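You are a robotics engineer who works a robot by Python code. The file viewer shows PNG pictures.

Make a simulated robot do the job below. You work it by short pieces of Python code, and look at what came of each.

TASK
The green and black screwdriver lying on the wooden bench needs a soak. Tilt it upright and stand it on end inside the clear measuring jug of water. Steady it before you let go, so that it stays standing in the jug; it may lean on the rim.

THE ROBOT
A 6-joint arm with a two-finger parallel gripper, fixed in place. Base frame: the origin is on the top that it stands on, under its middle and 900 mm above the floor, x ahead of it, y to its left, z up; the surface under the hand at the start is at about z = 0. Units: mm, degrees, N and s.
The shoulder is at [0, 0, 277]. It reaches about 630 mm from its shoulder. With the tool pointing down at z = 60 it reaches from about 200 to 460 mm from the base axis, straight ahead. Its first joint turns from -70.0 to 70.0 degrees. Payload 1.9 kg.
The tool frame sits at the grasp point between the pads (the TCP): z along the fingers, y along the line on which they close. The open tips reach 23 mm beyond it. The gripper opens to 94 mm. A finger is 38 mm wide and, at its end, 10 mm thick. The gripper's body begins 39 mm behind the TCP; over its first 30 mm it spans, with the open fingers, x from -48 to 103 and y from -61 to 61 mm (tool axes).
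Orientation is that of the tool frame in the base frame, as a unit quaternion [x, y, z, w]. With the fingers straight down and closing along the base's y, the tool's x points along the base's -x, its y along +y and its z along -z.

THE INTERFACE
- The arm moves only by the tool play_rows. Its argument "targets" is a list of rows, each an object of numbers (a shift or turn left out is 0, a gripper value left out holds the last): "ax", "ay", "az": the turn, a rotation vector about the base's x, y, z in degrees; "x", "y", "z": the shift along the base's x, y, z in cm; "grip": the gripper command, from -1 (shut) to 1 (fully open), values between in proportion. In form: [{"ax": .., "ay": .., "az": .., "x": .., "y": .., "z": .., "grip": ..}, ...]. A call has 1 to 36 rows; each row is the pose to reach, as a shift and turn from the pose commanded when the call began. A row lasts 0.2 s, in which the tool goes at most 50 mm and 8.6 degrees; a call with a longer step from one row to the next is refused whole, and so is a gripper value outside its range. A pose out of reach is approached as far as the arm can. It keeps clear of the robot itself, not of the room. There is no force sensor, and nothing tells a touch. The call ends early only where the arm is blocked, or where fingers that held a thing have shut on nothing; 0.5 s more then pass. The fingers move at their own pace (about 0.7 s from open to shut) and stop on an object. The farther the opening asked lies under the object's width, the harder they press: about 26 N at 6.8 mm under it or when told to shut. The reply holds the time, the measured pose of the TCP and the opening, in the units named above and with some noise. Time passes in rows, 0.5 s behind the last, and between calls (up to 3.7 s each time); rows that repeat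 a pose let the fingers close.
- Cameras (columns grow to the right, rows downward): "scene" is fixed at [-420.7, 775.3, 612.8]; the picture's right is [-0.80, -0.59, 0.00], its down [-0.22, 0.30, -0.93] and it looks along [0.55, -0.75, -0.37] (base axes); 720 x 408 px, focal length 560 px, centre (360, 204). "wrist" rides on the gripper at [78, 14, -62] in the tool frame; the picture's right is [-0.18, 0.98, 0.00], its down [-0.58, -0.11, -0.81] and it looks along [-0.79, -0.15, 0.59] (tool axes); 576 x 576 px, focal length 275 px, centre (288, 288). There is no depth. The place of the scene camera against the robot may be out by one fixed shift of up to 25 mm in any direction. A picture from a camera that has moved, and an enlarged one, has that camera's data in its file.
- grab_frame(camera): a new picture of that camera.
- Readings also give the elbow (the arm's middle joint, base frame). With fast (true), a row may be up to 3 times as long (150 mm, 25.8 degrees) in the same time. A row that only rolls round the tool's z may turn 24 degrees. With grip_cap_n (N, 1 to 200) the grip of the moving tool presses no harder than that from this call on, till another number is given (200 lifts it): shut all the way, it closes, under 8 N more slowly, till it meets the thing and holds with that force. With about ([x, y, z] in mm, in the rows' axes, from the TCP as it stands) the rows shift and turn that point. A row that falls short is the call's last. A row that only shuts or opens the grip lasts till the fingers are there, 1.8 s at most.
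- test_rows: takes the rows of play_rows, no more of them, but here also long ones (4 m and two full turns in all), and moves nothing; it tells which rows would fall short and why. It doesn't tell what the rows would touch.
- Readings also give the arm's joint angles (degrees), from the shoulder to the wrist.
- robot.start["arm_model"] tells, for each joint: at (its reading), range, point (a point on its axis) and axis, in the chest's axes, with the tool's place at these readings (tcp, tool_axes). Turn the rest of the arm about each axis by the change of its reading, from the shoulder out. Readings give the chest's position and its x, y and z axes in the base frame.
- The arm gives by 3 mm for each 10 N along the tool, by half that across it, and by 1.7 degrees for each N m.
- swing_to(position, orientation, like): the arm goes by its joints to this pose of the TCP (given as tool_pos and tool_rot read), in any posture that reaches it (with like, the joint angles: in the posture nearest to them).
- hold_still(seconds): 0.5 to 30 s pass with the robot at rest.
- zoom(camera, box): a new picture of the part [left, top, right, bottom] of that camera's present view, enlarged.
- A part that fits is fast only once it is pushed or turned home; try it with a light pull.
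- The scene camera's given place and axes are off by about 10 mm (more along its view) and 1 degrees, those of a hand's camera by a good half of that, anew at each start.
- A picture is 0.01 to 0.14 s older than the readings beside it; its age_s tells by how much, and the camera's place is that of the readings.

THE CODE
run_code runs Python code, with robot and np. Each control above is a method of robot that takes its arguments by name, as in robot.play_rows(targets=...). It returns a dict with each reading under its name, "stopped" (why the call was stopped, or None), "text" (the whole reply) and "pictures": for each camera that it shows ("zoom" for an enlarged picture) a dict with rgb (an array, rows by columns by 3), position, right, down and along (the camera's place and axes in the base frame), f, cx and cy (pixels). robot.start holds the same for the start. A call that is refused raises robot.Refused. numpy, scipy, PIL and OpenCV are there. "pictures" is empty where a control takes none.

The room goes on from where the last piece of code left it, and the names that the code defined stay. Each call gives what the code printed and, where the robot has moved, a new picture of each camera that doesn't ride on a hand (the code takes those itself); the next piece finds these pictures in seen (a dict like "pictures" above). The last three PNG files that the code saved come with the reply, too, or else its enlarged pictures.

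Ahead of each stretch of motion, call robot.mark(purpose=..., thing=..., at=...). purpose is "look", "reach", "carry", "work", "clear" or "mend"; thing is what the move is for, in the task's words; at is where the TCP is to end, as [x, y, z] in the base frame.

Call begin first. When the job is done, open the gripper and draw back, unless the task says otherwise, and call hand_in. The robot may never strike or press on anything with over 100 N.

Request:
begin()

```text
The code runs in /workdir/runs/start0.
t: 0.0
tool_pos: [243.6, -209.5, 336.0]
tool_rot: [0.001, 1.0, 0.0, 0.0]
opening: 93.7
joint angles: [40.8, 21.2, 0.0, 77.1, -29.8, 97.9, -70.8]
elbow: [88.1, -77.2, 510.7]
chest position: [-0.9, 1.1, 276.2]
chest axes: [[1.0, 0.0, 0.0], [0.0, 1.0, 0.0], [0.0, 0.0, 1.0]]
at 0 s; pictures: scene
```

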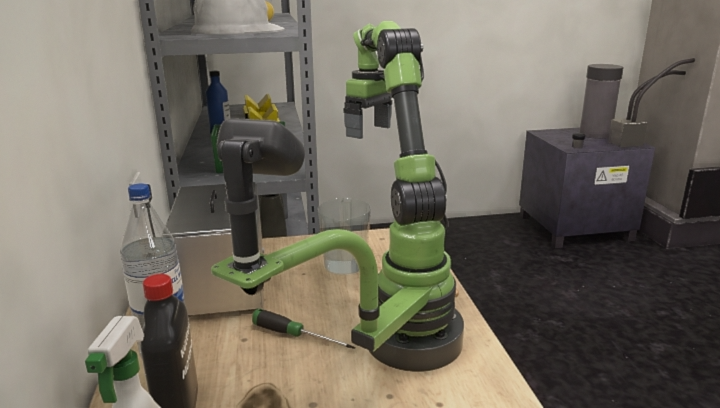

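```python
from PIL import Image
print(robot.start.keys())
print(robot.start['arm_model'])
print(robot.start['text'])
def save(p,n): Image.fromarray(p['rgb']).save(n)
r=robot.grab_frame(camera='wrist'); w0=r['pictures']['wrist']; save(w0,'w0.png')
print({k:v for k,v in w0.items() if k!='rgb'})
r=robot.zoom(camera='scene',box=[230,270,390,370]); z1=r['pictures']['zoom']; save(z1,'z1.png')
print({k:v for k,v in z1.items() if k!='rgb'}, z1['rgb'].shape)
r=robot.zoom(camera='scene',box=[280,180,420,290]); z2=r['pictures']['zoom']; save(z2,'z2.png')
print({k:v for k,v in z2.items() if k!='rgb'}, z2['rgb'].shape)
```

```text
dict_keys(['stopped', 'text', 't', 'tool_pos', 'tool_rot', 'opening', 'joint angles', 'elbow', 'chest position', 'chest axes', 'pictures', 'arm_model'])
{'at': [40.84, 21.25, 0.0, 77.1, -29.8, 97.93, -70.76], 'range': [[-68.0, 68.0], [-84.0, 118.0], [0.0, 0.0], [2.0, 147.0], [-164.0, 164.0], [-164.0, 164.0], [-172.0, 172.0]], 'point': [[0.0, 0.0, -107.0], [0.0, 0.0, 0.0], [21.2, -18.3, 72.0], [87.8, -75.9, 231.3], [138.9, -120.1, 246.0], [242.0, -209.1, 226.0], [242.1, -209.1, 166.0]], 'axis': [[0.0, 0.0, -1.0], [0.654, 0.7565, 0.0], [0.0, 0.0, 0.0], [0.654, 0.7565, 0.0], [0.7485, -0.647, -0.1451], [0.8185, 0.2857, -0.4984], [0.0021, 0.0, -1.0]], 'slides': [False, False, False, False, False, False, False], 'tcp': [242.3, -209.1, 59.0], 'tool_axes': [[-1.0, -0.0005, -0.0021], [-0.0005, 1.0, 0.0], [0.0021, 0.0, -1.0]]}
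t: 0.0
tool_pos: [243.6, -209.5, 336.0]
tool_rot: [0.001, 1.0, 0.0, 0.0]
opening: 93.7
joint angles: [40.8, 21.2, 0.0, 77.1, -29.8, 97.9, -70.8]
elbow: [88.1, -77.2, 510.7]
chest position: [-0.9, 1.1, 276.2]
chest axes: [[1.0, 0.0, 0.0], [0.0, 1.0, 0.0], [0.0, 0.0, 1.0]]
{'position': array([ 165.6, -193. ,  399. ]), 'right': array([1.836e-01, 9.830e-01, 8.000e-04]), 'down': array([ 0.5789, -0.1088,  0.8081]), 'along': array([ 0.7944, -0.148 , -0.589 ]), 'f': 275.2, 'cx': 288.0, 'cy': 288.0, 'age_s': 0.117}
{'position': array([-420.7,  775.3,  612.8]), 'right': array([-0.8048, -0.5935,  0.    ]), 'down': array([-0.2177,  0.2952, -0.9303]), 'along': array([ 0.5521, -0.7487, -0.3668]), 'f': 2286.8, 'cx': 564.0, 'cy': -269.3, 'age_s': 0.114} (408, 720, 3)
{'position': array([-420.7,  775.3,  612.8]), 'right': array([-0.8048, -0.5935,  0.    ]), 'down': array([-0.2177,  0.2952, -0.9303]), 'along': array([ 0.5521, -0.7487, -0.3668]), 'f': 2078.9, 'cx': 397.1, 'cy': 89.0, 'age_s': 0.114} (408, 720, 3)
at 0 s; pictures: w0.png, z1.png, z2.png
```

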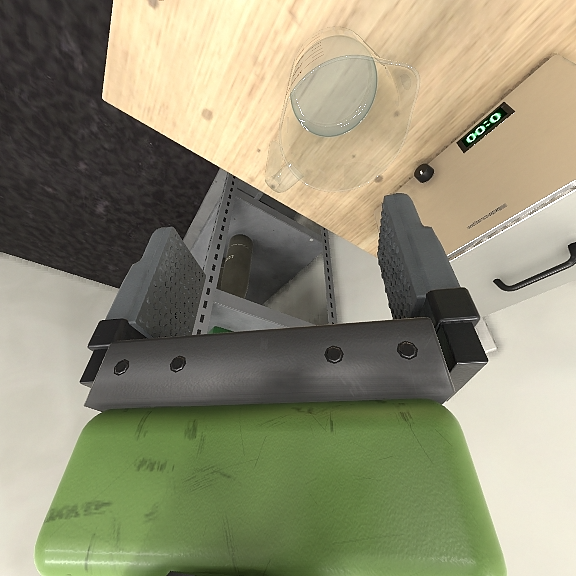

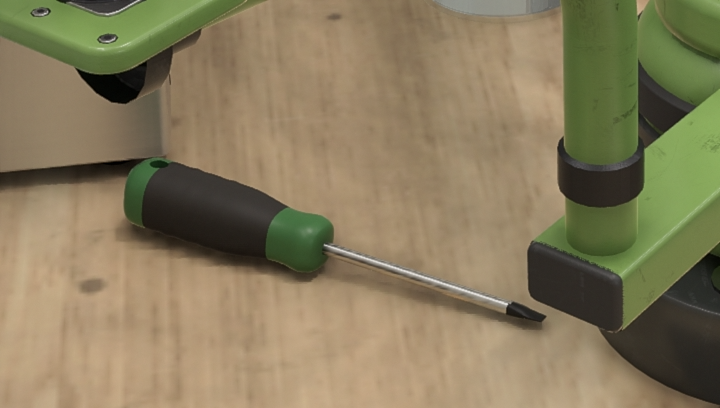

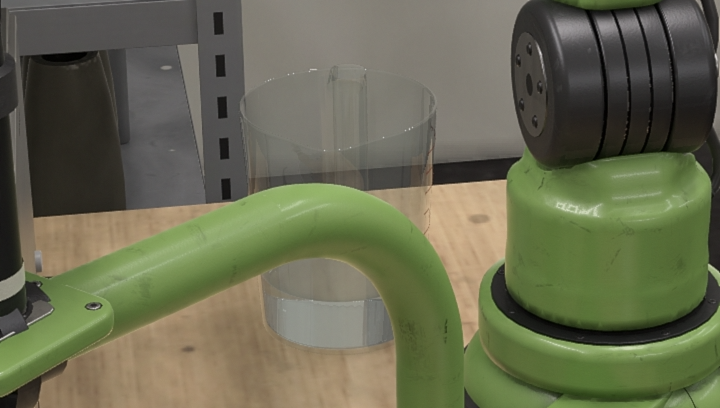

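```python
def ray(p,u,v):
    d=np.array(p['along'])+np.array(p['right'])*(u-p['cx'])/p['f']+np.array(p['down'])*(v-p['cy'])/p['f']
    return np.array(p['position'],float),d/np.linalg.norm(d)
def onz(p,u,v,z=0):
    o,d=ray(p,u,v); return o+d*(z-o[2])/d[2]
def proj(p,X):
    d=np.array(X,float)-p['position']; a=d@p['along']
    return np.stack([p['cx']+p['f']*(d@p['right'])/a,p['cy']+p['f']*(d@p['down'])/a],-1)
def tri(*obs):
    A=np.zeros((3,3));b=np.zeros(3)
    for p,u,v in obs:
        o,d=ray(p,u,v);M=np.eye(3)-np.outer(d,d);A+=M;b+=M@o
    X=np.linalg.solve(A,b)
    return X,[np.linalg.norm(np.cross(X-ray(p,u,v)[0],ray(p,u,v)[1])) for p,u,v in obs]
np.set_printoptions(precision=1,suppress=True)
print('tip',onz(z1,545,319,5),onz(z1,545,319,15),'neck',onz(z1,325,246,15),'butt',onz(z1,130,190,18))
print('jug base',onz(z2,335,325,0), onz(w0,334,84,0))
print('jug rim',tri((z2,338,108),(w0,347,123)))
s0=robot.start['pictures']['scene']
Image.fromarray(s0['rgb']).resize((1440,816),Image.LANCZOS).save('s0.png')
r=robot.zoom(camera='scene',box=[110,100,470,400]); z3=r['pictures']['zoom']; save(z3,'z3.png')
r=robot.zoom(camera='wrist',box=[240,10,440,210]); wz=r['pictures']['zoom']; save(wz,'wz.png')
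print('box corner', onz(s0,261,309,0),onz(s0,190,316,0))
print('base',onz(s0,415,370,0), proj(s0,[0,0,0]), proj(s0,[0,0,277]),proj(s0,robot.start['tool_pos']))
```

```text
tip [ 83.5 105.6   5. ] [ 75.2 116.6  15. ] neck [188.2 132.2  15. ] butt [289.6 155.7  18. ]
jug base [ 294.6 -129.4    0. ] [ 298.6 -160.4    0. ]
jug rim (array([ 298.2, -155.8,  131.3]), [np.float64(11.265664063559495), np.float64(11.26566406355961)])
box corner [319.4 108.7   0. ] [413.9 210.2   0. ]
base [-30.8  88.9   0. ] [425.7 338.9] [432.8 199.2] [383.2 121.3]
at 0 s; pictures: s0.png, z3.png, wz.png
```

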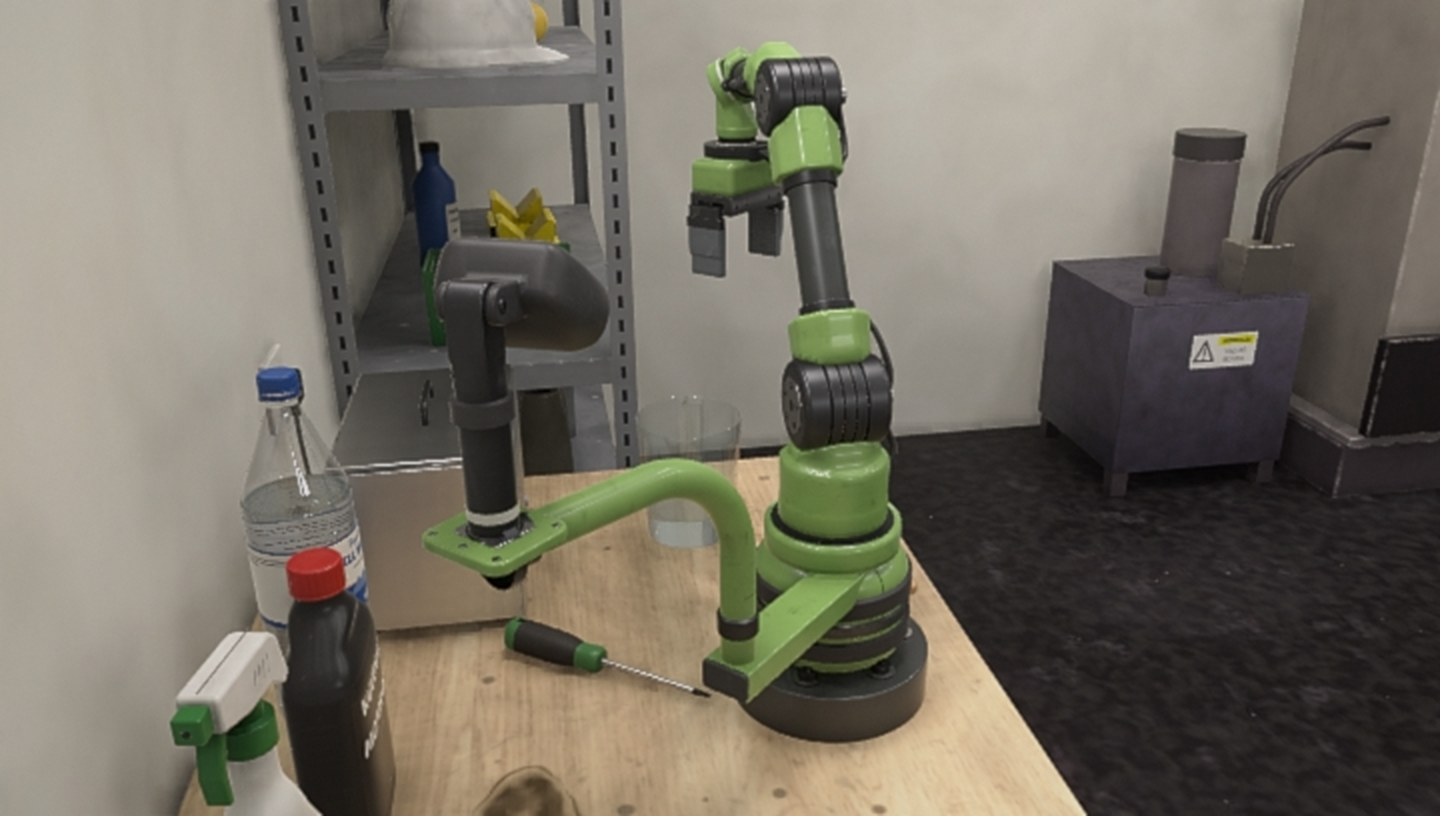

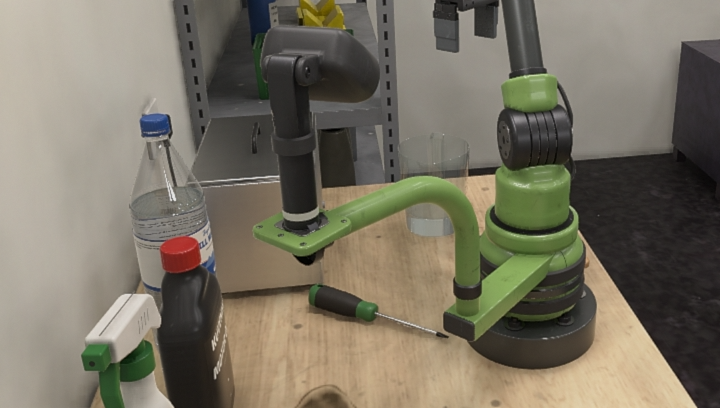

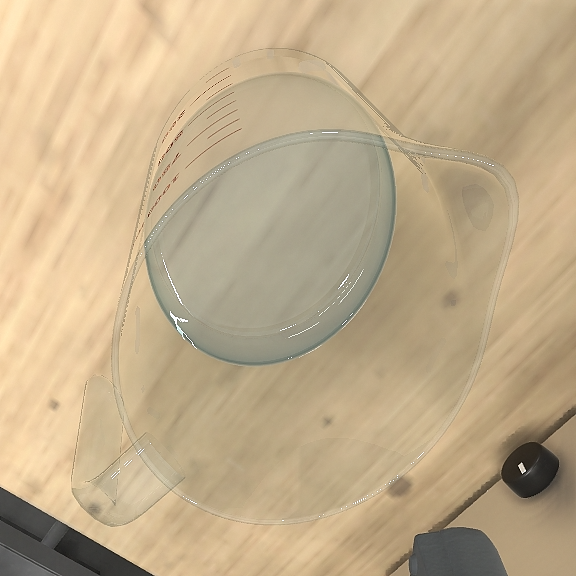

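```python
r=robot.zoom(camera='scene',box=[320,60,420,145]); z4=r['pictures']['zoom']; save(z4,'z4.png')
r=robot.zoom(camera='scene',box=[340,240,480,380]); z5=r['pictures']['zoom']; save(z5,'z5.png')
r=robot.zoom(camera='scene',box=[150,170,330,330]); z6=r['pictures']['zoom']; save(z6,'z6.png')
for uv in [(555,55),(385,195),(103,100),(207,114),(385,262)]: print(uv,onz(w0,*uv,0),onz(w0,*uv,8))
print(onz(z2,478,218))
```

```text
(555, 55) [316.9  88.5   0. ] [313.8  82.9   8. ]
(385, 195) [472.8 -84.1   0. ] [466.6 -86.3   8. ]
(103, 100) [ 261.9 -449.7    0. ] [ 260.  -444.6    8. ]
(207, 114) [ 301.4 -326.7    0. ] [ 298.6 -324.     8. ]
(385, 262) [648.2 -67.8   0. ] [638.5 -70.3   8. ]
[ 311.5 -312.3    0. ]
at 0 s; pictures: z4.png, z5.png, z6.png
```

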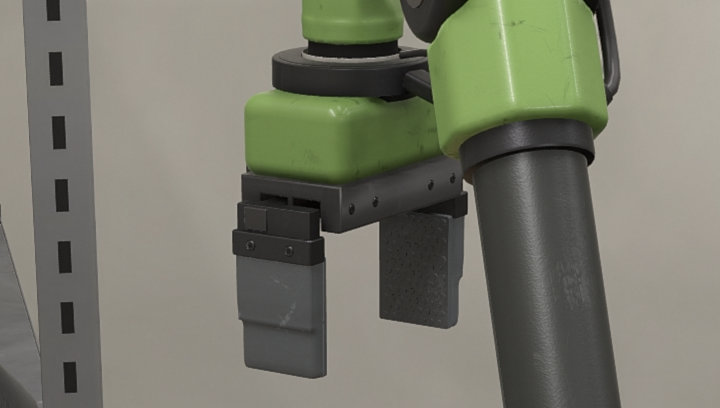

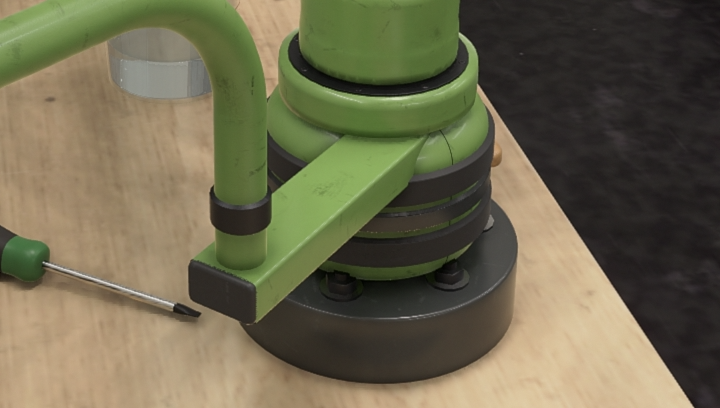

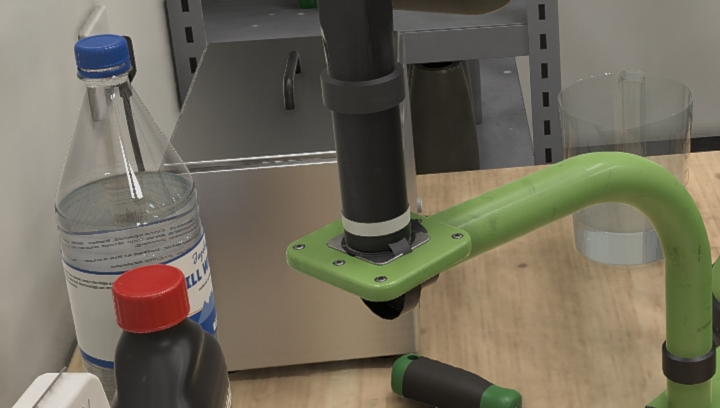

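```python
from scipy.spatial.transform import Rotation as R
from scipy.optimize import least_squares
def corr(p,x):
    q=dict(p); Rm=R.from_rotvec(np.radians(x[3:6])).as_matrix()
    q['position']=p['position']+x[:3]
    for k in ('right','down','along'): q[k]=Rm@p[k]
    return q
T=np.array([243.,-209.3,336])
pts=[(z4,(284,375),T+[0,56,-23],0.5),(z4,(415,324),T+[0,-47,-23],0.5),(s0,(419,201),[0,0,277],1.5),
(z2,(478,218),[301.4,-326.7,0],3),(z6,(422,355),[314,83,8],4)]
basepts=[(250,335),(290,367),(340,380),(380,383),(430,378),(480,358),(510,322)]
def res(x):
    o=[]
    for p,uv,X,s in pts: o+=list((proj(corr(p,x),X)-uv)*560/p['f']/s)
    for uv in basepts: o.append((np.linalg.norm(onz(corr(z5,x),*uv)[:2])-x[6])/2)
    o+=list(x[:3]/15)+list(x[3:6]/0.8)
    return o
sol=least_squares(res,np.r_[np.zeros(6),90]); xs=sol.x; print(xs, np.array(res(xs)))
c=lambda p:corr(p,xs)
print('tip',onz(c(z1),545,319,5),'neck',onz(c(z1),325,246,13),'butt',onz(c(z1),130,190,18))
print('jug base',onz(c(z2),335,325,0),'rim',tri((c(z2),338,108),(w0,345,123)))
print('box',onz(c(z6),422,355,8),onz(c(z6),230,371,8))
o,d=ray(c(z6),410,149); print('box top corner',o+d*(85-o[1])/d[1])
for z in (100,120,130,140,150): print(z,'bracket',onz(c(z5),380,140,z),onz(c(z5),222,272,z),onz(c(z5),241,255,z))
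for z in (240,260,280,300): print(z,'plate',onz(c(s0),248,268,z),'bend',onz(c(s0),368,232,z))
print('black bottle',onz(c(s0),172,415,0),'water',onz(c(s0),160,365,0))
am=robot.start['arm_model']
def fk(q,all=False):
    Rm=np.eye(3);t=np.zeros(3);P=[]
    for i in range(7):
        a=np.array(am['axis'][i]);p=np.array(am['point'][i])
        P.append(Rm@p+t+[0,0,277])
        if i==2: continue
        Ri=R.from_rotvec(a/np.linalg.norm(a)*np.radians(q[i]-am['at'][i])).as_matrix()
        t=t+Rm@(p-Ri@p);Rm=Rm@Ri
    pos=Rm@np.array(am['tcp'])+t+[0,0,277];Ro=Rm@np.array(am['tool_axes']).T
    return (pos,Ro,P) if all else (pos,Ro)
rng=np.array(am['range']);idx=[0,1,3,4,5,6]
def ik(pos,Ro,q0):
    def f(v):
        q=np.zeros(7);q[idx]=v;p,Rr=fk(q)
        return np.r_[p-pos,200*R.from_matrix(Rr@Ro.T).as_rotvec()]
    s=least_squares(f,np.clip(np.array(q0)[idx],rng[idx,0]+.01,rng[idx,1]-.01),bounds=(rng[idx,0],rng[idx,1]))
    q=np.zeros(7);q[idx]=s.x;return q,np.linalg.norm(s.fun)
```

```text
[ -7.4 -18.5   5.7   0.6  -0.3  -0.8  88.3] [-0.  -0.3  0.3  0.6 -0.6 -0.2 -1.5 -0.2 -1.3 -1.2 -0.2  1.1  0.  -0.4
 -0.3 -0.1 -0.1 -0.5 -1.2  0.4  0.8 -0.3 -1. ]
tip [70.8 85.6  5. ] neck [178.8 107.7  13. ] butt [279.6 131.2  18. ]
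jug base [ 277.5 -150.4    0. ] rim (array([ 282.1, -164. ,  140.7]), [np.float64(0.2698903586771738), np.float64(0.2698903586773799)])
box [293.   89.8   8. ] [399.  190.9   8. ]
box top corner [292.2  85.  183.6]
100 bracket [  7.1 -17.7 100. ] [  6.7 151.9 100. ] [  7.4 133.  100. ]
120 bracket [ -9.7  12.2 120. ] [-10.1 175.3 120. ] [ -9.4 157.  120. ]
130 bracket [-18.1  27.1 130. ] [-18.4 186.9 130. ] [-17.8 169.1 130. ]
140 bracket [-26.5  42.  140. ] [-26.8 198.6 140. ] [-26.2 181.1 140. ]
150 bracket [-34.9  57.  150. ] [-35.2 210.3 150. ] [-34.6 193.1 150. ]
240 plate [114.4 279.2 240. ] bend [ 43.7  83.  240. ]
260 plate [ 85.7 304.5 260. ] bend [ 18.7 118.6 260. ]
280 plate [ 57.1 329.7 280. ] bend [ -6.2 154.2 280. ]
300 plate [ 28.4 354.9 300. ] bend [-31.1 189.8 300. ]
black bottle [207.2 377.1   0. ] water [325.3 312.8   0. ]
at 0 s; pictures: none, as the robot has not moved
```

```python
rs=[robot.grab_frame(camera='wrist') for _ in range(8)]
print(rs[0].keys())
try:
    print(np.mean([r['tool_pos'] for r in rs],0),np.std([r['tool_pos'] for r in rs],0), np.mean([r['tool_rot'] for r in rs],0)*100)
except Exception as e: print(e)
print(np.mean([r['pictures']['wrist']['position'] for r in rs],0),np.std([r['pictures']['wrist']['position'] for r in rs],0))
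def avgpic(ps):
    p=dict(ps[0]);p['position']=np.mean([q['position'] for q in ps],0)
    M=R.from_matrix([np.array([q['right'],q['down'],q['along']]).T for q in ps]).mean().as_matrix()
    p['right'],p['down'],p['along']=M.T
    p['rgb']=np.mean([q['rgb'] for q in ps],0).astype(np.uint8);return p
w0=avgpic([r['pictures']['wrist'] for r in rs])
def wrist(n=6): return avgpic([robot.grab_frame(camera='wrist')['pictures']['wrist'] for _ in range(n)])
def zoom(cam,box,n=1): return avgpic([robot.zoom(camera=cam,box=box)['pictures']['zoom'] for _ in range(n)])
wz=zoom('wrist',[240,10,440,210],6)
jz=zoom('scene',[290,190,400,280],4)
Rd=np.diag([-1.,1,-1])
cmdP=np.array([243.,-209.3,336]);cmdR=Rd.copy();cmdG=1.0
def Rz(a): return R.from_euler('z',a,degrees=True).as_matrix()
def rows_of(poses):
    out=[]
    for P,Ro,g in poses:
        d=(np.array(P)-cmdP)/10;a=np.degrees(R.from_matrix(Ro@cmdR.T).as_rotvec())
        out.append(dict(x=float(d[0]),y=float(d[1]),z=float(d[2]),ax=float(a[0]),ay=float(a[1]),az=float(a[2]),grip=float(g)))
    return out
def play(poses,**k):
    global cmdP,cmdR,cmdG
    r=robot.play_rows(targets=rows_of(poses),**k)
    cmdP,cmdR,cmdG=np.array(poses[-1][0],float),poses[-1][1],poses[-1][2]
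    print(r['text']);return r
def slerp(A,B,s): return R.from_rotvec(s*R.from_matrix(B@A.T).as_rotvec()).as_matrix()@A
def ease(n): t=np.arange(1,n+1)/n; return t*t*(3-2*t)
P1=np.array([228.,119,200]);R1=Rz(12.3)@Rd
ctrl=np.array([228.,90,320])
poses=[((1-s)**2*cmdP+2*s*(1-s)*ctrl+s*s*P1,slerp(cmdR,R1,s),1-0.65*s) for s in ease(14)]
print(robot.test_rows(targets=rows_of(poses))['text'])
robot.mark(purpose='reach',thing='green and black screwdriver',at=P1.tolist())
r=play(poses)
w1=wrist();save(w1,'w1.png')
z7=zoom('scene',[230,90,410,290]);save(z7,'z7.png')
```

```text
dict_keys(['stopped', 'text', 'taken', 'pictures'])
'tool_pos'
[ 165.6 -193.   399. ] [0. 0. 0.]
every row is in reach
t: 3.4
tool_pos: [226.3, 119.2, 200.8]
tool_rot: [-0.108, 0.994, -0.002, 0.002]
opening: 63.9
joint angles: [-27.8, 20.1, 0.0, 121.3, -12.0, 44.8, 4.1]
elbow: [96.9, 52.0, 510.2]
joints allow a turn about the tool's z of: [170.0, -170.0]
chest position: [-0.9, 1.1, 276.2]
chest axes: [[1.0, 0.0, 0.0], [0.0, 1.0, 0.0], [0.0, 0.0, 1.0]]
at 3 s; pictures: scene, w1.png, z7.png
```

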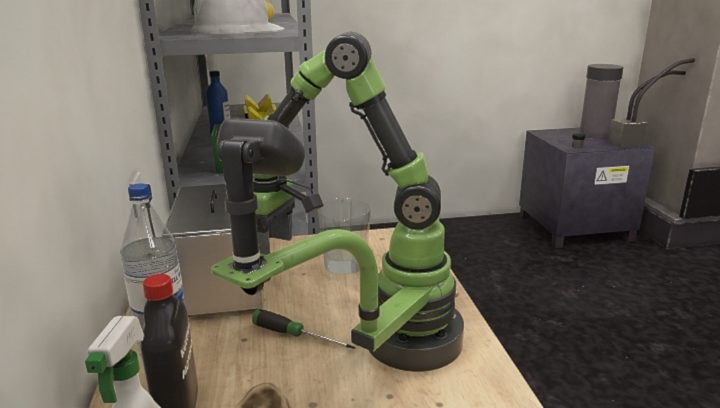

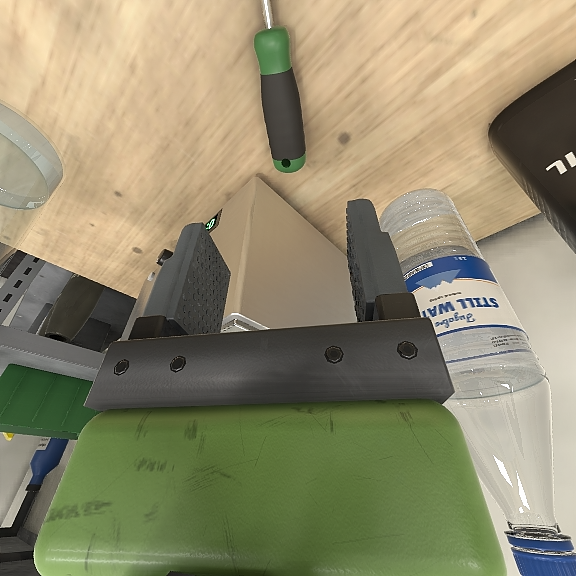

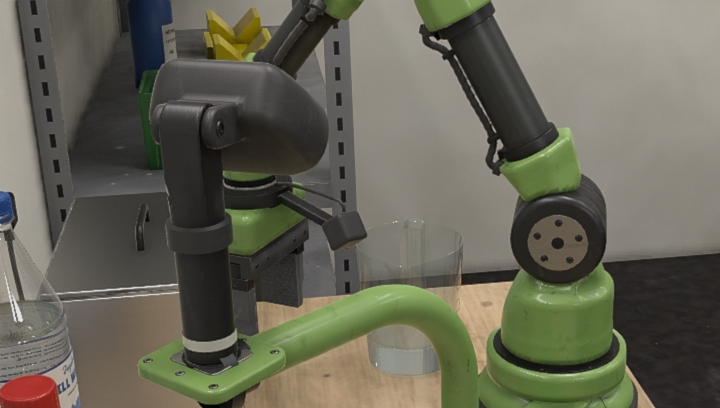

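```python
rd1=r
wa=zoom('wrist',[180,0,380,200]);save(wa,'wa.png')
wb=zoom('wrist',[0,80,240,320]);save(wb,'wb.png')
z8=zoom('scene',[250,165,350,240]);save(z8,'z8.png')
print({k:v for k,v in w1.items() if k!='rgb'})
for n,uv,z in [('neck',(270,30),14),('butt',(289,168),18),('corner',(256,175),8),('knot',(344,138),0)]: print(n,onz(w1,*uv,z))
print(onz(c(z1),92,285))
```

```text
{'position': array([149.1, 117. , 264.2]), 'right': array([-0.,  1., -0.]), 'down': array([0.6, 0. , 0.8]), 'along': array([ 0.8,  0. , -0.6]), 'f': 275.2, 'cx': 288.0, 'cy': 288.0, 'age_s': 0.09}
neck [197.2 105.7  14. ]
butt [293.4 121.7  18. ]
corner [307.8  88.8   8. ]
knot [272.6 172.3   0. ]
[258.8 177.4   0. ]
at 3 s; pictures: wa.png, wb.png, z8.png
```

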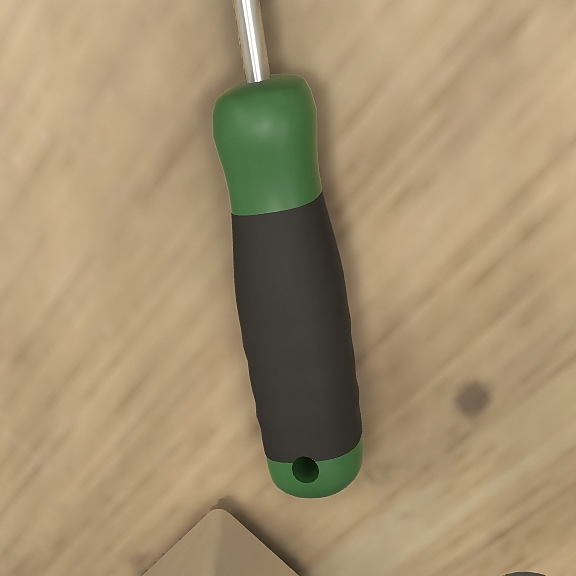

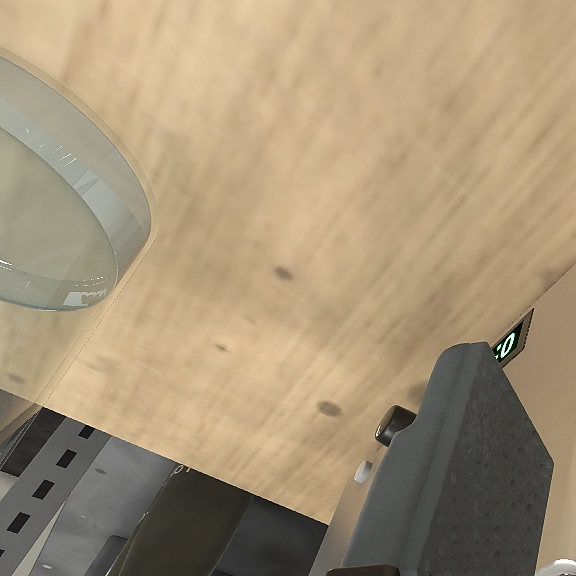

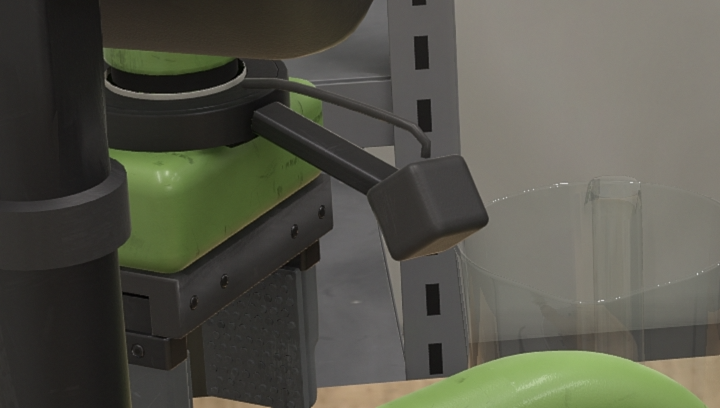

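```python
import cv2
xsg=np.arange(120,620,1.);ysg=np.arange(-420,300,1.)
def ortho(p,z=0,xs_=xsg,ys_=ysg):
    X,Y=np.meshgrid(xs_,ys_);uv=proj(p,np.stack([X,Y,np.full_like(X,z)],-1)).astype(np.float32)
    return cv2.remap(p['rgb'],uv[...,0]-.5,uv[...,1]-.5,cv2.INTER_CUBIC)
z9=zoom('scene',[225,222,405,360],4)
Image.fromarray(np.hstack([ortho(w0),ortho(w1),ortho(c(z9))])).save('o.png')
wf=zoom('wrist',[70,90,490,510]);
def big(p,box,k,n):
    Image.fromarray(p['rgb']).crop(box).resize(((box[2]-box[0])*k,(box[3]-box[1])*k),Image.BICUBIC).save(n)
big(w0,(70,170,500,420),3,'f0.png');big(w1,(70,170,500,420),3,'f1.png')
```

```text
at 3 s; pictures: o.png, f0.png, f1.png
```

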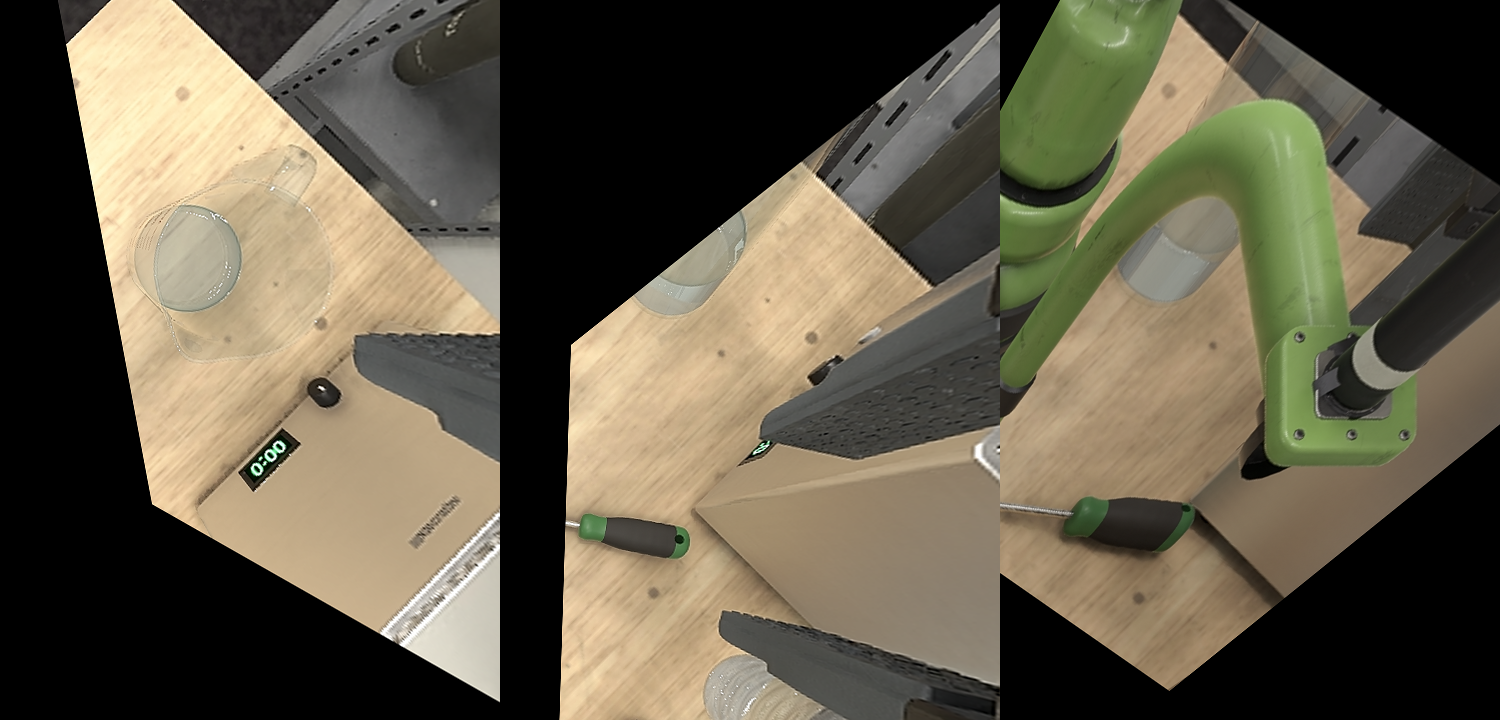

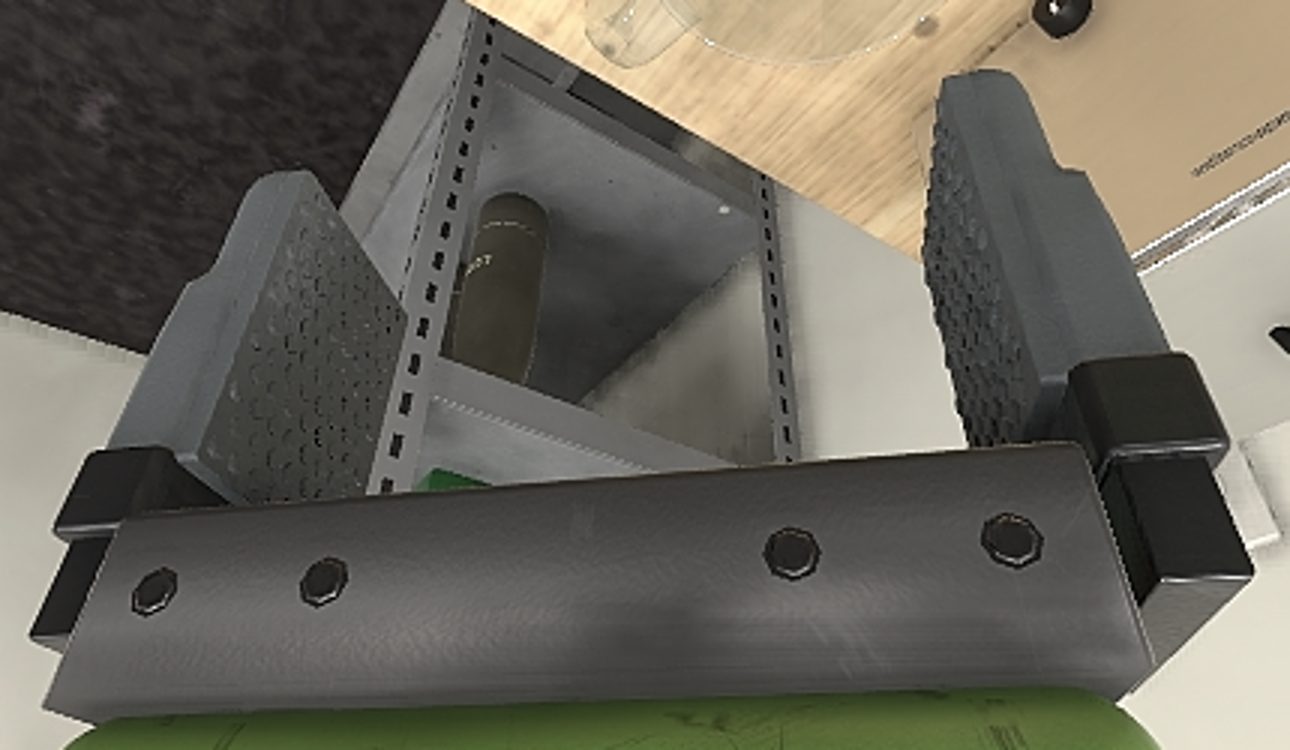

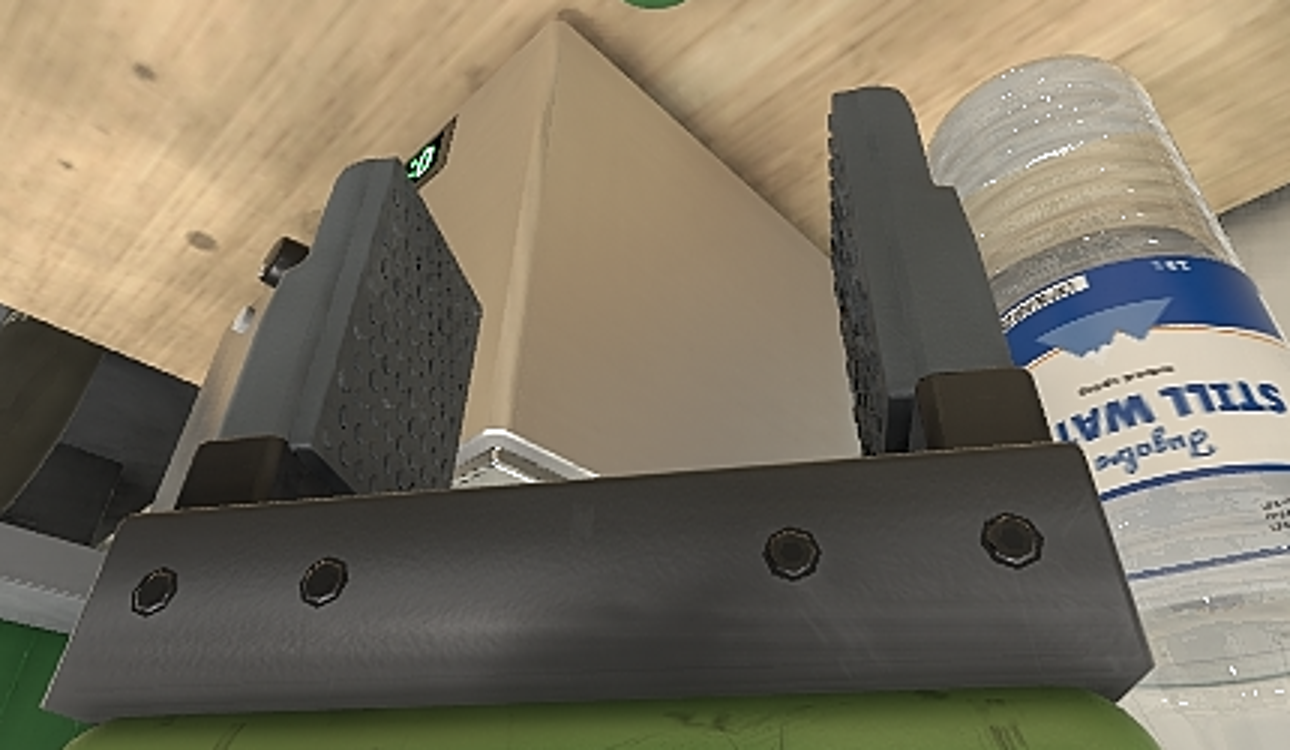

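```python
def pose_of(r): return np.array(r['tool_pos'],float),R.from_quat(r['tool_rot']).as_matrix()
Pa,Ra=pose_of(robot.start)
Cm=lambda p:np.array([p['right'],p['down'],p['along']]).T
camT=Ra.T@(w0['position']-Pa);camR=Ra.T@Cm(w0);print(camT,camR*100)
Pb,Rb=pose_of(rd1);print(Rb.T@(w1['position']-Pb),Rb.T@Cm(w1)*100)
print(fk(rd1['joint angles'])[0])
camT=np.array([78,14,-62.]);camR=R.from_matrix([camR,Rb.T@Cm(w1)]).mean().as_matrix()
TP=[(np.array([243.,-209.3,336]),Rd),(np.array([227.2,119.1,200.5]),R1)]
def wcam(p,pose,xw):
    P,Ro=pose;q=dict(p);q['position']=P+Ro@(camT+xw[:3])
    q['right'],q['down'],q['along']=(Ro@R.from_rotvec(np.radians(xw[3:6])).as_matrix()@camR).T;return q
F=lambda u,v:(70+u/3,170+v/3)
world={'K1':(True,[(wz,0,(450,298)),(wb,1,(283,273)),(z2,None,(187,349)),(z1,None,(334,17))]),
'K2':(True,[(wz,0,(400,487)),(wb,1,(329,408))]),'K3':(True,[(wz,0,(327,421)),(wb,1,(220,347))]),
'K4':(True,[(w0,0,(207.5,114.5)),(z2,None,(478,218))]),'K5':(True,[(wa,1,(472,398)),(z1,None,(92,285))]),
'K6':(True,[(wz,0,(95,509)),(wb,1,(15,379))]),
'hole':(False,[(wa,1,(305,469)),(z1,None,(159,163))]),'neck':(False,[(wa,1,(258,80)),(z1,None,(325,246))])}
scr_w=[F(154,591),F(324,581),F(792,553),F(1012,540)]
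scr_s=[(z4,0,[(453,178),(430,185),(376,202),(352,209)]),(z8,1,[(322,211),(294,231),(225,281),(193,302)])]
fing=[(F(310,172),[19,-46.9,23]),(F(407,316),[-19,-46.9,23]),(F(398,159),[19,-31.9,23]),(F(482,307),[-19,-31.9,23]),(F(943,74),[19,46.9,23]),(F(832,92),[19,31.9,23])]
def bundle():
    names=list(world);n=len(TP)
    def unpack(x):
        poses=[(TP[i][0]+x[18+6*i:21+6*i],R.from_rotvec(np.radians(x[21+6*i:24+6*i])).as_matrix()@TP[i][1]) for i in range(n)]
        return x[:6],x[6:12],x[12:16],x[16],x[17],poses,x[18+6*n:].reshape(-1,3)
    def f(x):
        s,w,sc,zt,rb,poses,W=unpack(x);o=[]
        for nm,X in zip(names,W):
            if world[nm][0]: o.append((X[2]-zt)/0.1)
            for p,i,uv in world[nm][1]:
                q=corr(p,s) if i is None else wcam(p,poses[i],w)
                o+=list((proj(q,X)-uv)*(560 if i is None else 275)/p['f']/0.5)
        S=np.array([[sc[0],y,sc[3]] for y in (-sc[1],-sc[2],sc[2],sc[1])])
        q=wcam(w0,(np.zeros(3),np.eye(3)),w)
        o+=list((proj(q,S)-scr_w).ravel()/0.5)
        for uv,X in fing: o+=list((proj(q,X)-uv)/2)
        for p,i,uv in scr_s: o+=list(((proj(corr(p,s),poses[i][0]+S@poses[i][1].T)-uv)*560/p['f']/0.3).ravel())
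        for uv,X in [((284,375),[0,56,23]),((415,324),[0,-47,23])]: o+=list((proj(corr(z4,s),poses[0][0]+poses[0][1]@X)-uv)*560/z4['f']/0.7)
        o+=list((proj(corr(s0,s),[0,0,277])-(419,201))/1.5)
        for uv in basepts: o.append((np.linalg.norm(onz(corr(z5,s),*uv)[:2])-rb)/1.5)
        o+=list(s[:3]/15)+list(s[3:]/0.8)+list(w[:3]/4)+list(w[3:]/0.5)+[zt/1.5]
        for i in range(n): o+=list(x[18+6*i:21+6*i]/0.7)+list(x[21+6*i:24+6*i]/0.2)
        return np.array(o)
    W0=[onz(world[k][1][0][0],*world[k][1][0][2],0) for k in names]
    so=least_squares(f,np.r_[xs,np.zeros(6),[24,38,20,-47],0,88,np.zeros(6*n),np.ravel(W0)])
    s,w,sc,zt,rb,poses,W=unpack(so.x);sd=np.sqrt(np.diag(np.linalg.inv(so.jac.T@so.jac)))
    print('rms',np.sqrt(np.mean(so.fun**2)),'max',np.abs(so.fun).max(),'\nscene',s,'wrist',w,sc,zt,rb)
    for k,X,e in zip(names,W,sd[18+6*n:].reshape(-1,3)):print(k,X,e)
    return s,w,poses,dict(zip(names,W))
xs,xw,PS,W=bundle()
print('tip',[onz(c(z1),545,319,z) for z in (3,6,9,12)])
```

```text
[ 78.   16.3 -63. ] [[-18.2 -57.9 -79.5]
 [ 98.3 -10.8 -14.6]
 [ -0.1 -80.8  58.9]]
[ 75.6  14.2 -63.7] [[-18.5 -58.2 -79.2]
 [ 98.3 -11.  -14.8]
 [ -0.1 -80.6  59.2]]
[227.5 119.3 200.6]
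Traceback (most recent call last):
  File "code8", line 51, in <module>
    xs,xw,PS,W=bundle()
               ~~~~~~^^
  File "code8", line 46, in bundle
    so=least_squares(f,np.r_[xs,np.zeros(6),[24,38,20,-47],0,88,np.zeros(6*n),np.ravel(W0)])
  File "code8", line 28, in f
    s,w,sc,zt,rb,poses,W=unpack(x);o=[]
                         ~~~~~~^^^
  File "code8", line 26, in unpack
    return x[:6],x[6:12],x[12:16],x[16],x[17],poses,x[18+6*n:].reshape(-1,3)
                                                    ~~~~~~~~~~~~~~~~~~^^^^^^
ValueError: cannot reshape array of size 25 into shape (3)
at 3 s; pictures: none, as the robot has not moved
```

```python
xs=xs[:6]
xs,xw,PS,W=bundle()
print('tip',[onz(c(z1),545,319,z) for z in (3,6,9,12)])
q=wcam(wa,PS[1],xw)
for a,b in [((213,125),(317,112)),((232,215),(322,195)),((237,300),(346,290)),((247,362),(354,350)),((262,445),(361,435))]:
    A,B=onz(q,*a,15),onz(q,*b,15);print((A+B)/2,np.linalg.norm(A-B))
print('butt',onz(q,318,497,22),onz(q,318,497,26),'corner',onz(q,217,508,8))
print('box top corner',tri((wcam(w1,PS[1],xw),*F(497,431)),(c(z6),410,149)))
```

```text
rms 0.6652126184786179 max 3.6603269204405446 
scene [ -4.5 -21.5   5.4   0.7  -0.2  -0.8] wrist [ 14.6   8.3 -12.9   0.7   0.3  -0.1] [ 25.6  39.1  21.4 -46.9] -1.136976380480855 87.89594403819298
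K1 [332.5 -76.1  -1.1] [1.6 1.3 1.1]
K2 [427.5 -92.   -1.1] [2.  1.6 1.1]
K3 [ 381.8 -132.7   -1.1] [1.9 1.5 1.1]
K4 [ 288.1 -328.9   -1.1] [1.9 1.8 1.1]
K5 [259.3 175.4  -1.1] [1.2 1.  1.1]
K6 [ 411.5 -265.7   -1.1] [2.2 2.  1.1]
hole [268.9 119.8  30.7] [1.4 0.9 1.7]
neck [180.2 105.4  11.3] [1.  0.9 1.6]
tip [array([72.1, 83. ,  3. ]), array([69.7, 86.3,  6. ]), array([67.3, 89.5,  9. ]), array([64.9, 92.8, 12. ])]
[186.6 107.2  15. ] 26.290893525340916
[204.2 110.1  15. ] 24.711400467091096
[225.3 114.3  15. ] 31.75821460444359
[241.6 117.3  15. ] 33.02869419797513
[267.5 121.5  15. ] 33.14284524746833
butt [283.6 124.5  22. ] [281.2 124.5  26. ] corner [297.9  87.7   8. ]
box top corner (array([282.9,  91.6, 186.9]), [np.float64(0.8148700798727315), np.float64(0.814870079872783)])
at 3 s; pictures: none, as the robot has not moved
```

```python
P,Ro=PS[1]
def tool_on_y(p,uv,y):
    o,d=ray(p,*uv);o=Ro.T@(o-P);d=Ro.T@d;return o+d*(y-o[1])/d[1]
for uv in [(367,193),(393,260),(447,249),(489,222),(461,156),(415,160),(444,229),(262,118)]:
    print(uv,[tool_on_y(c(z8),uv,y) for y in (2,15,28)])
print('cam nominal',proj(c(z8),P+Ro@camT),'fit',proj(c(z8),P+Ro@(camT+xw[:3])))
q=wcam(w0,(np.zeros(3),np.eye(3)),xw);q0=wcam(w0,(np.zeros(3),np.eye(3)),0*xw)
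for uv,X in fing: print(proj(q,X)-uv,proj(q0,X)-uv)
def enh(p,n,k=2,lo=1,hi=99):
    a=p['rgb'].astype(float);b=cv2.GaussianBlur(a,(0,0),12);a=np.clip(b+2.5*(a-b),0,255).astype(np.uint8)
    Image.fromarray(a).resize((a.shape[1]*k,a.shape[0]*k),Image.BICUBIC).save(n)
enh(wz,'e1.png');enh(jz,'e2.png')
```

```text
(367, 193) [array([ 66.6,   2. , -74.8]), array([ 74.1,  15. , -80.7]), array([ 81.5,  28. , -86.6])]
(393, 260) [array([ 74.5,   2. , -53.8]), array([ 81.8,  15. , -60. ]), array([ 89.1,  28. , -66.3])]
(447, 249) [array([ 93.4,   2. , -60.4]), array([100.4,  15. , -66.6]), array([107.5,  28. , -72.7])]
(489, 222) [array([108.2,   2. , -71.5]), array([114.9,  15. , -77.5]), array([121.7,  28. , -83.5])]
(461, 156) [array([ 99.6,   2. , -91.6]), array([106.5,  15. , -97.2]), array([ 113.4,   28. , -102.9])]
(415, 160) [array([ 83.8,   2. , -88.1]), array([ 91. ,  15. , -93.8]), array([ 98.2,  28. , -99.5])]
(444, 229) [array([ 92.7,   2. , -66.9]), array([ 99.7,  15. , -72.9]), array([106.8,  28. , -79. ])]
(262, 118) [array([ 31. ,   2. , -94.4]), array([  39.1,   15. , -100. ]), array([  47.1,   28. , -105.6])]
cam nominal [383.2 251. ] fit [411.2 228.2]
[-1.3 -2.1] [-12.9 -11.3]
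[0.7 0.9] [-2.9  1.2]
[-0.1 -2.2] [ -5.9 -12.8]
[0.7 1.1] [1.  0.7]
[-1.4  0.2] [ 32.3 -20. ]
[-1.7 -0.4] [ 23.3 -18.5]
at 3 s; pictures: e1.png, e2.png
```

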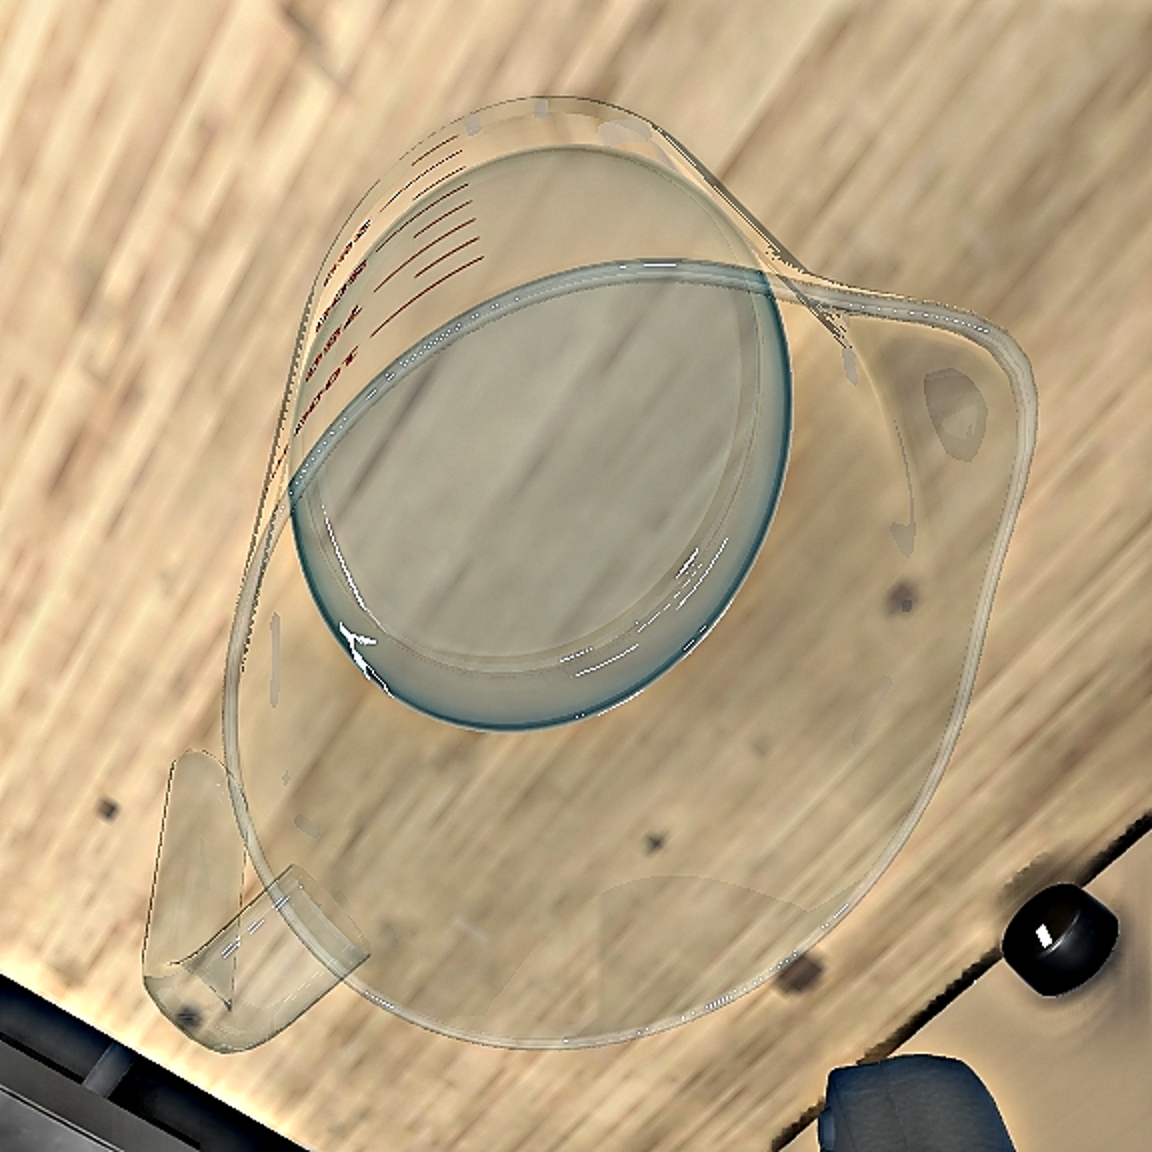

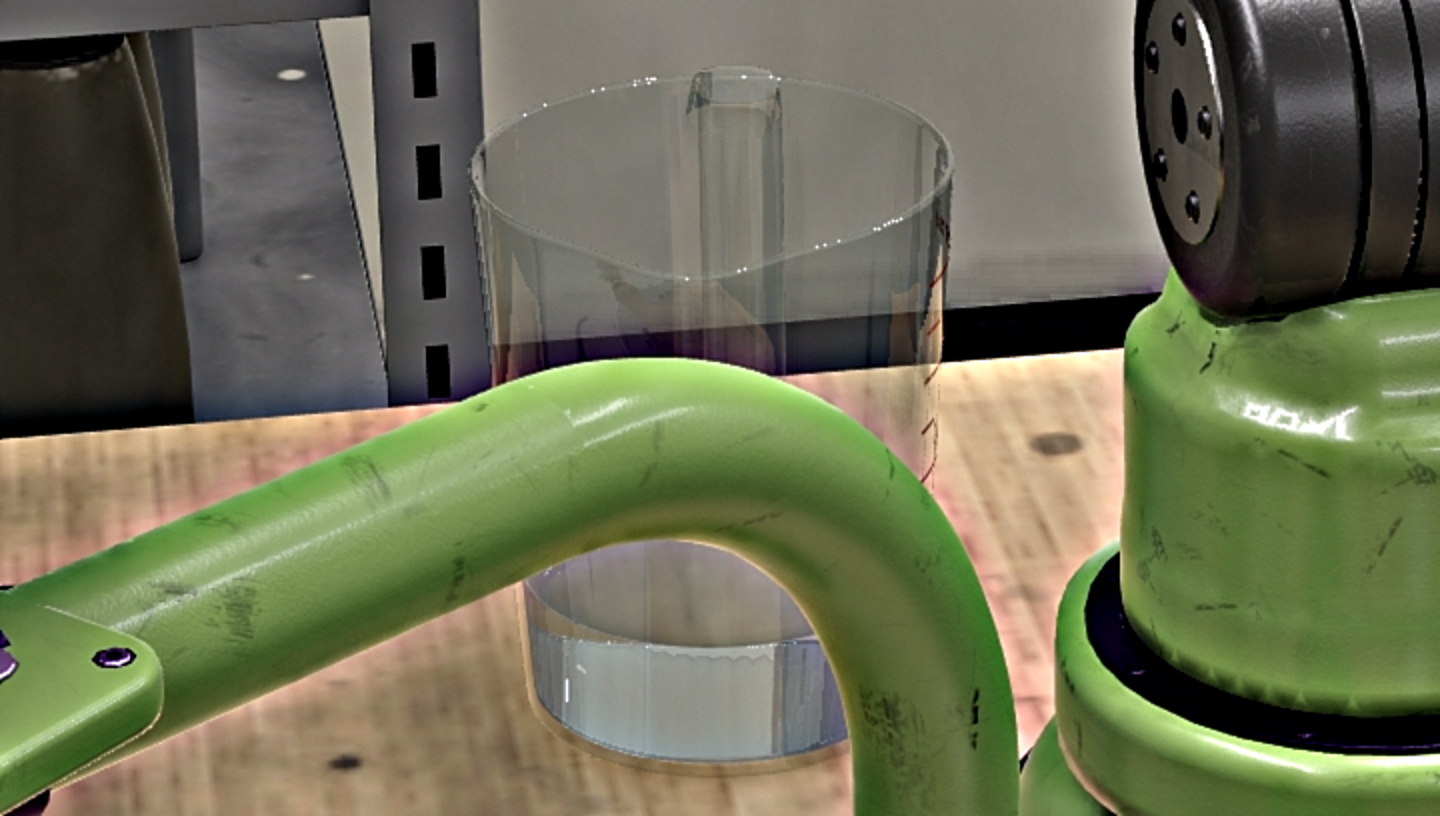

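```python
qw=wcam(wz,PS[0],xw);qs=c(jz)
rim_w=np.array([(650,270),(540,293),(450,335),(370,398),(300,482),(250,590),(230,720),(250,840),(400,1010),(540,1044),(650,1030),(740,993),(840,912),(910,825),(960,710)])/2
rim_s=np.array([(474,170),(497,132),(545,105),(600,88),(650,79),(818,84),(865,95),(920,122),(950,160),(925,203),(880,228),(500,212)])/2
base_w=np.array([(560,96),(480,110),(420,143),(370,192),(330,260),(620,106),(650,122)])/2
base_s=np.array([(535,716),(570,746),(630,766),(700,774),(770,771),(830,759)])/2
wat_w=np.array([(570,146),(450,180),(370,255),(292,480),(310,590),(400,700),(520,731),(650,685),(750,570),(792,400),(760,260),(680,178)])/2
wat_s=np.array([(545,607),(590,630),(680,646),(770,642),(810,635)])/2
def fitc(a,b,z0):
    def f(x): return [np.linalg.norm(onz(q,*uv,x[2])[:2]-x[:2])-x[3] for q,pp in ((qw,a),(qs,b)) for uv in pp]
    s=least_squares(f,[283,-163,z0,55]);return s.x,np.std(s.fun)
print('rim',fitc(rim_w,rim_s,140));print('base',fitc(base_w,base_s,0));print('water',fitc(wat_w,wat_s,30))
J=fitc(rim_w,rim_s,140)[0]
print('spout',tri((qw,1008/2,350/2),(qs,685/2,279/2)))
for uv in [(770,285),(850,302),(930,315),(980,330),(1010,355),(1025,400),(1020,470),(1000,560),(975,660)]:
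    X=onz(qw,uv[0]/2,uv[1]/2,J[2])[:2]-J[:2];print(round(np.degrees(np.arctan2(X[1],X[0])),1),round(np.linalg.norm(X),1))
# screwdriver axis from the two silhouette mid planes
def plane(p,a,b):
    o,d1=ray(p,*a);_,d2=ray(p,*b);n=np.cross(d1,d2);return o,n/np.linalg.norm(n)
q=wcam(wa,PS[1],xw)
o1,n1=plane(q,(246.5,0),(312,435))
def onplane(p,uv,o1,n1):
    o,d=ray(p,*uv);return o+d*((o1-o)@n1)/(d@n1)
for uv in [(545,319),(509,309),(325,247),(133,186)]: print(onplane(c(z1),uv,o1,n1))
zz=zoom('scene',[245,295,365,363],4);enh(zz,'e3.png')
```

```text
rim (array([ 279.5, -162. ,  143.5,   58.5]), np.float64(0.4046537529351216))
base (array([ 279.2, -161.2,    0.7,   49.8]), np.float64(0.35706652805051986))
water (array([ 279.8, -161.4,   36.1,   50. ]), np.float64(0.22896050058492665))
spout (array([ 241. , -103.6,  142.3]), [np.float64(1.4239375794661802), np.float64(1.4239375794662261)])
155.0 58.8
144.3 60.9
134.9 65.3
129.1 68.5
124.5 69.9
119.2 69.4
112.3 66.5
102.7 62.3
89.7 59.4
[70.8 84.7  4.6]
[88.1 87.9  4.6]
[179.7 105.4  10.9]
[282.5 124.9  15.6]
at 3 s; pictures: e3.png
```

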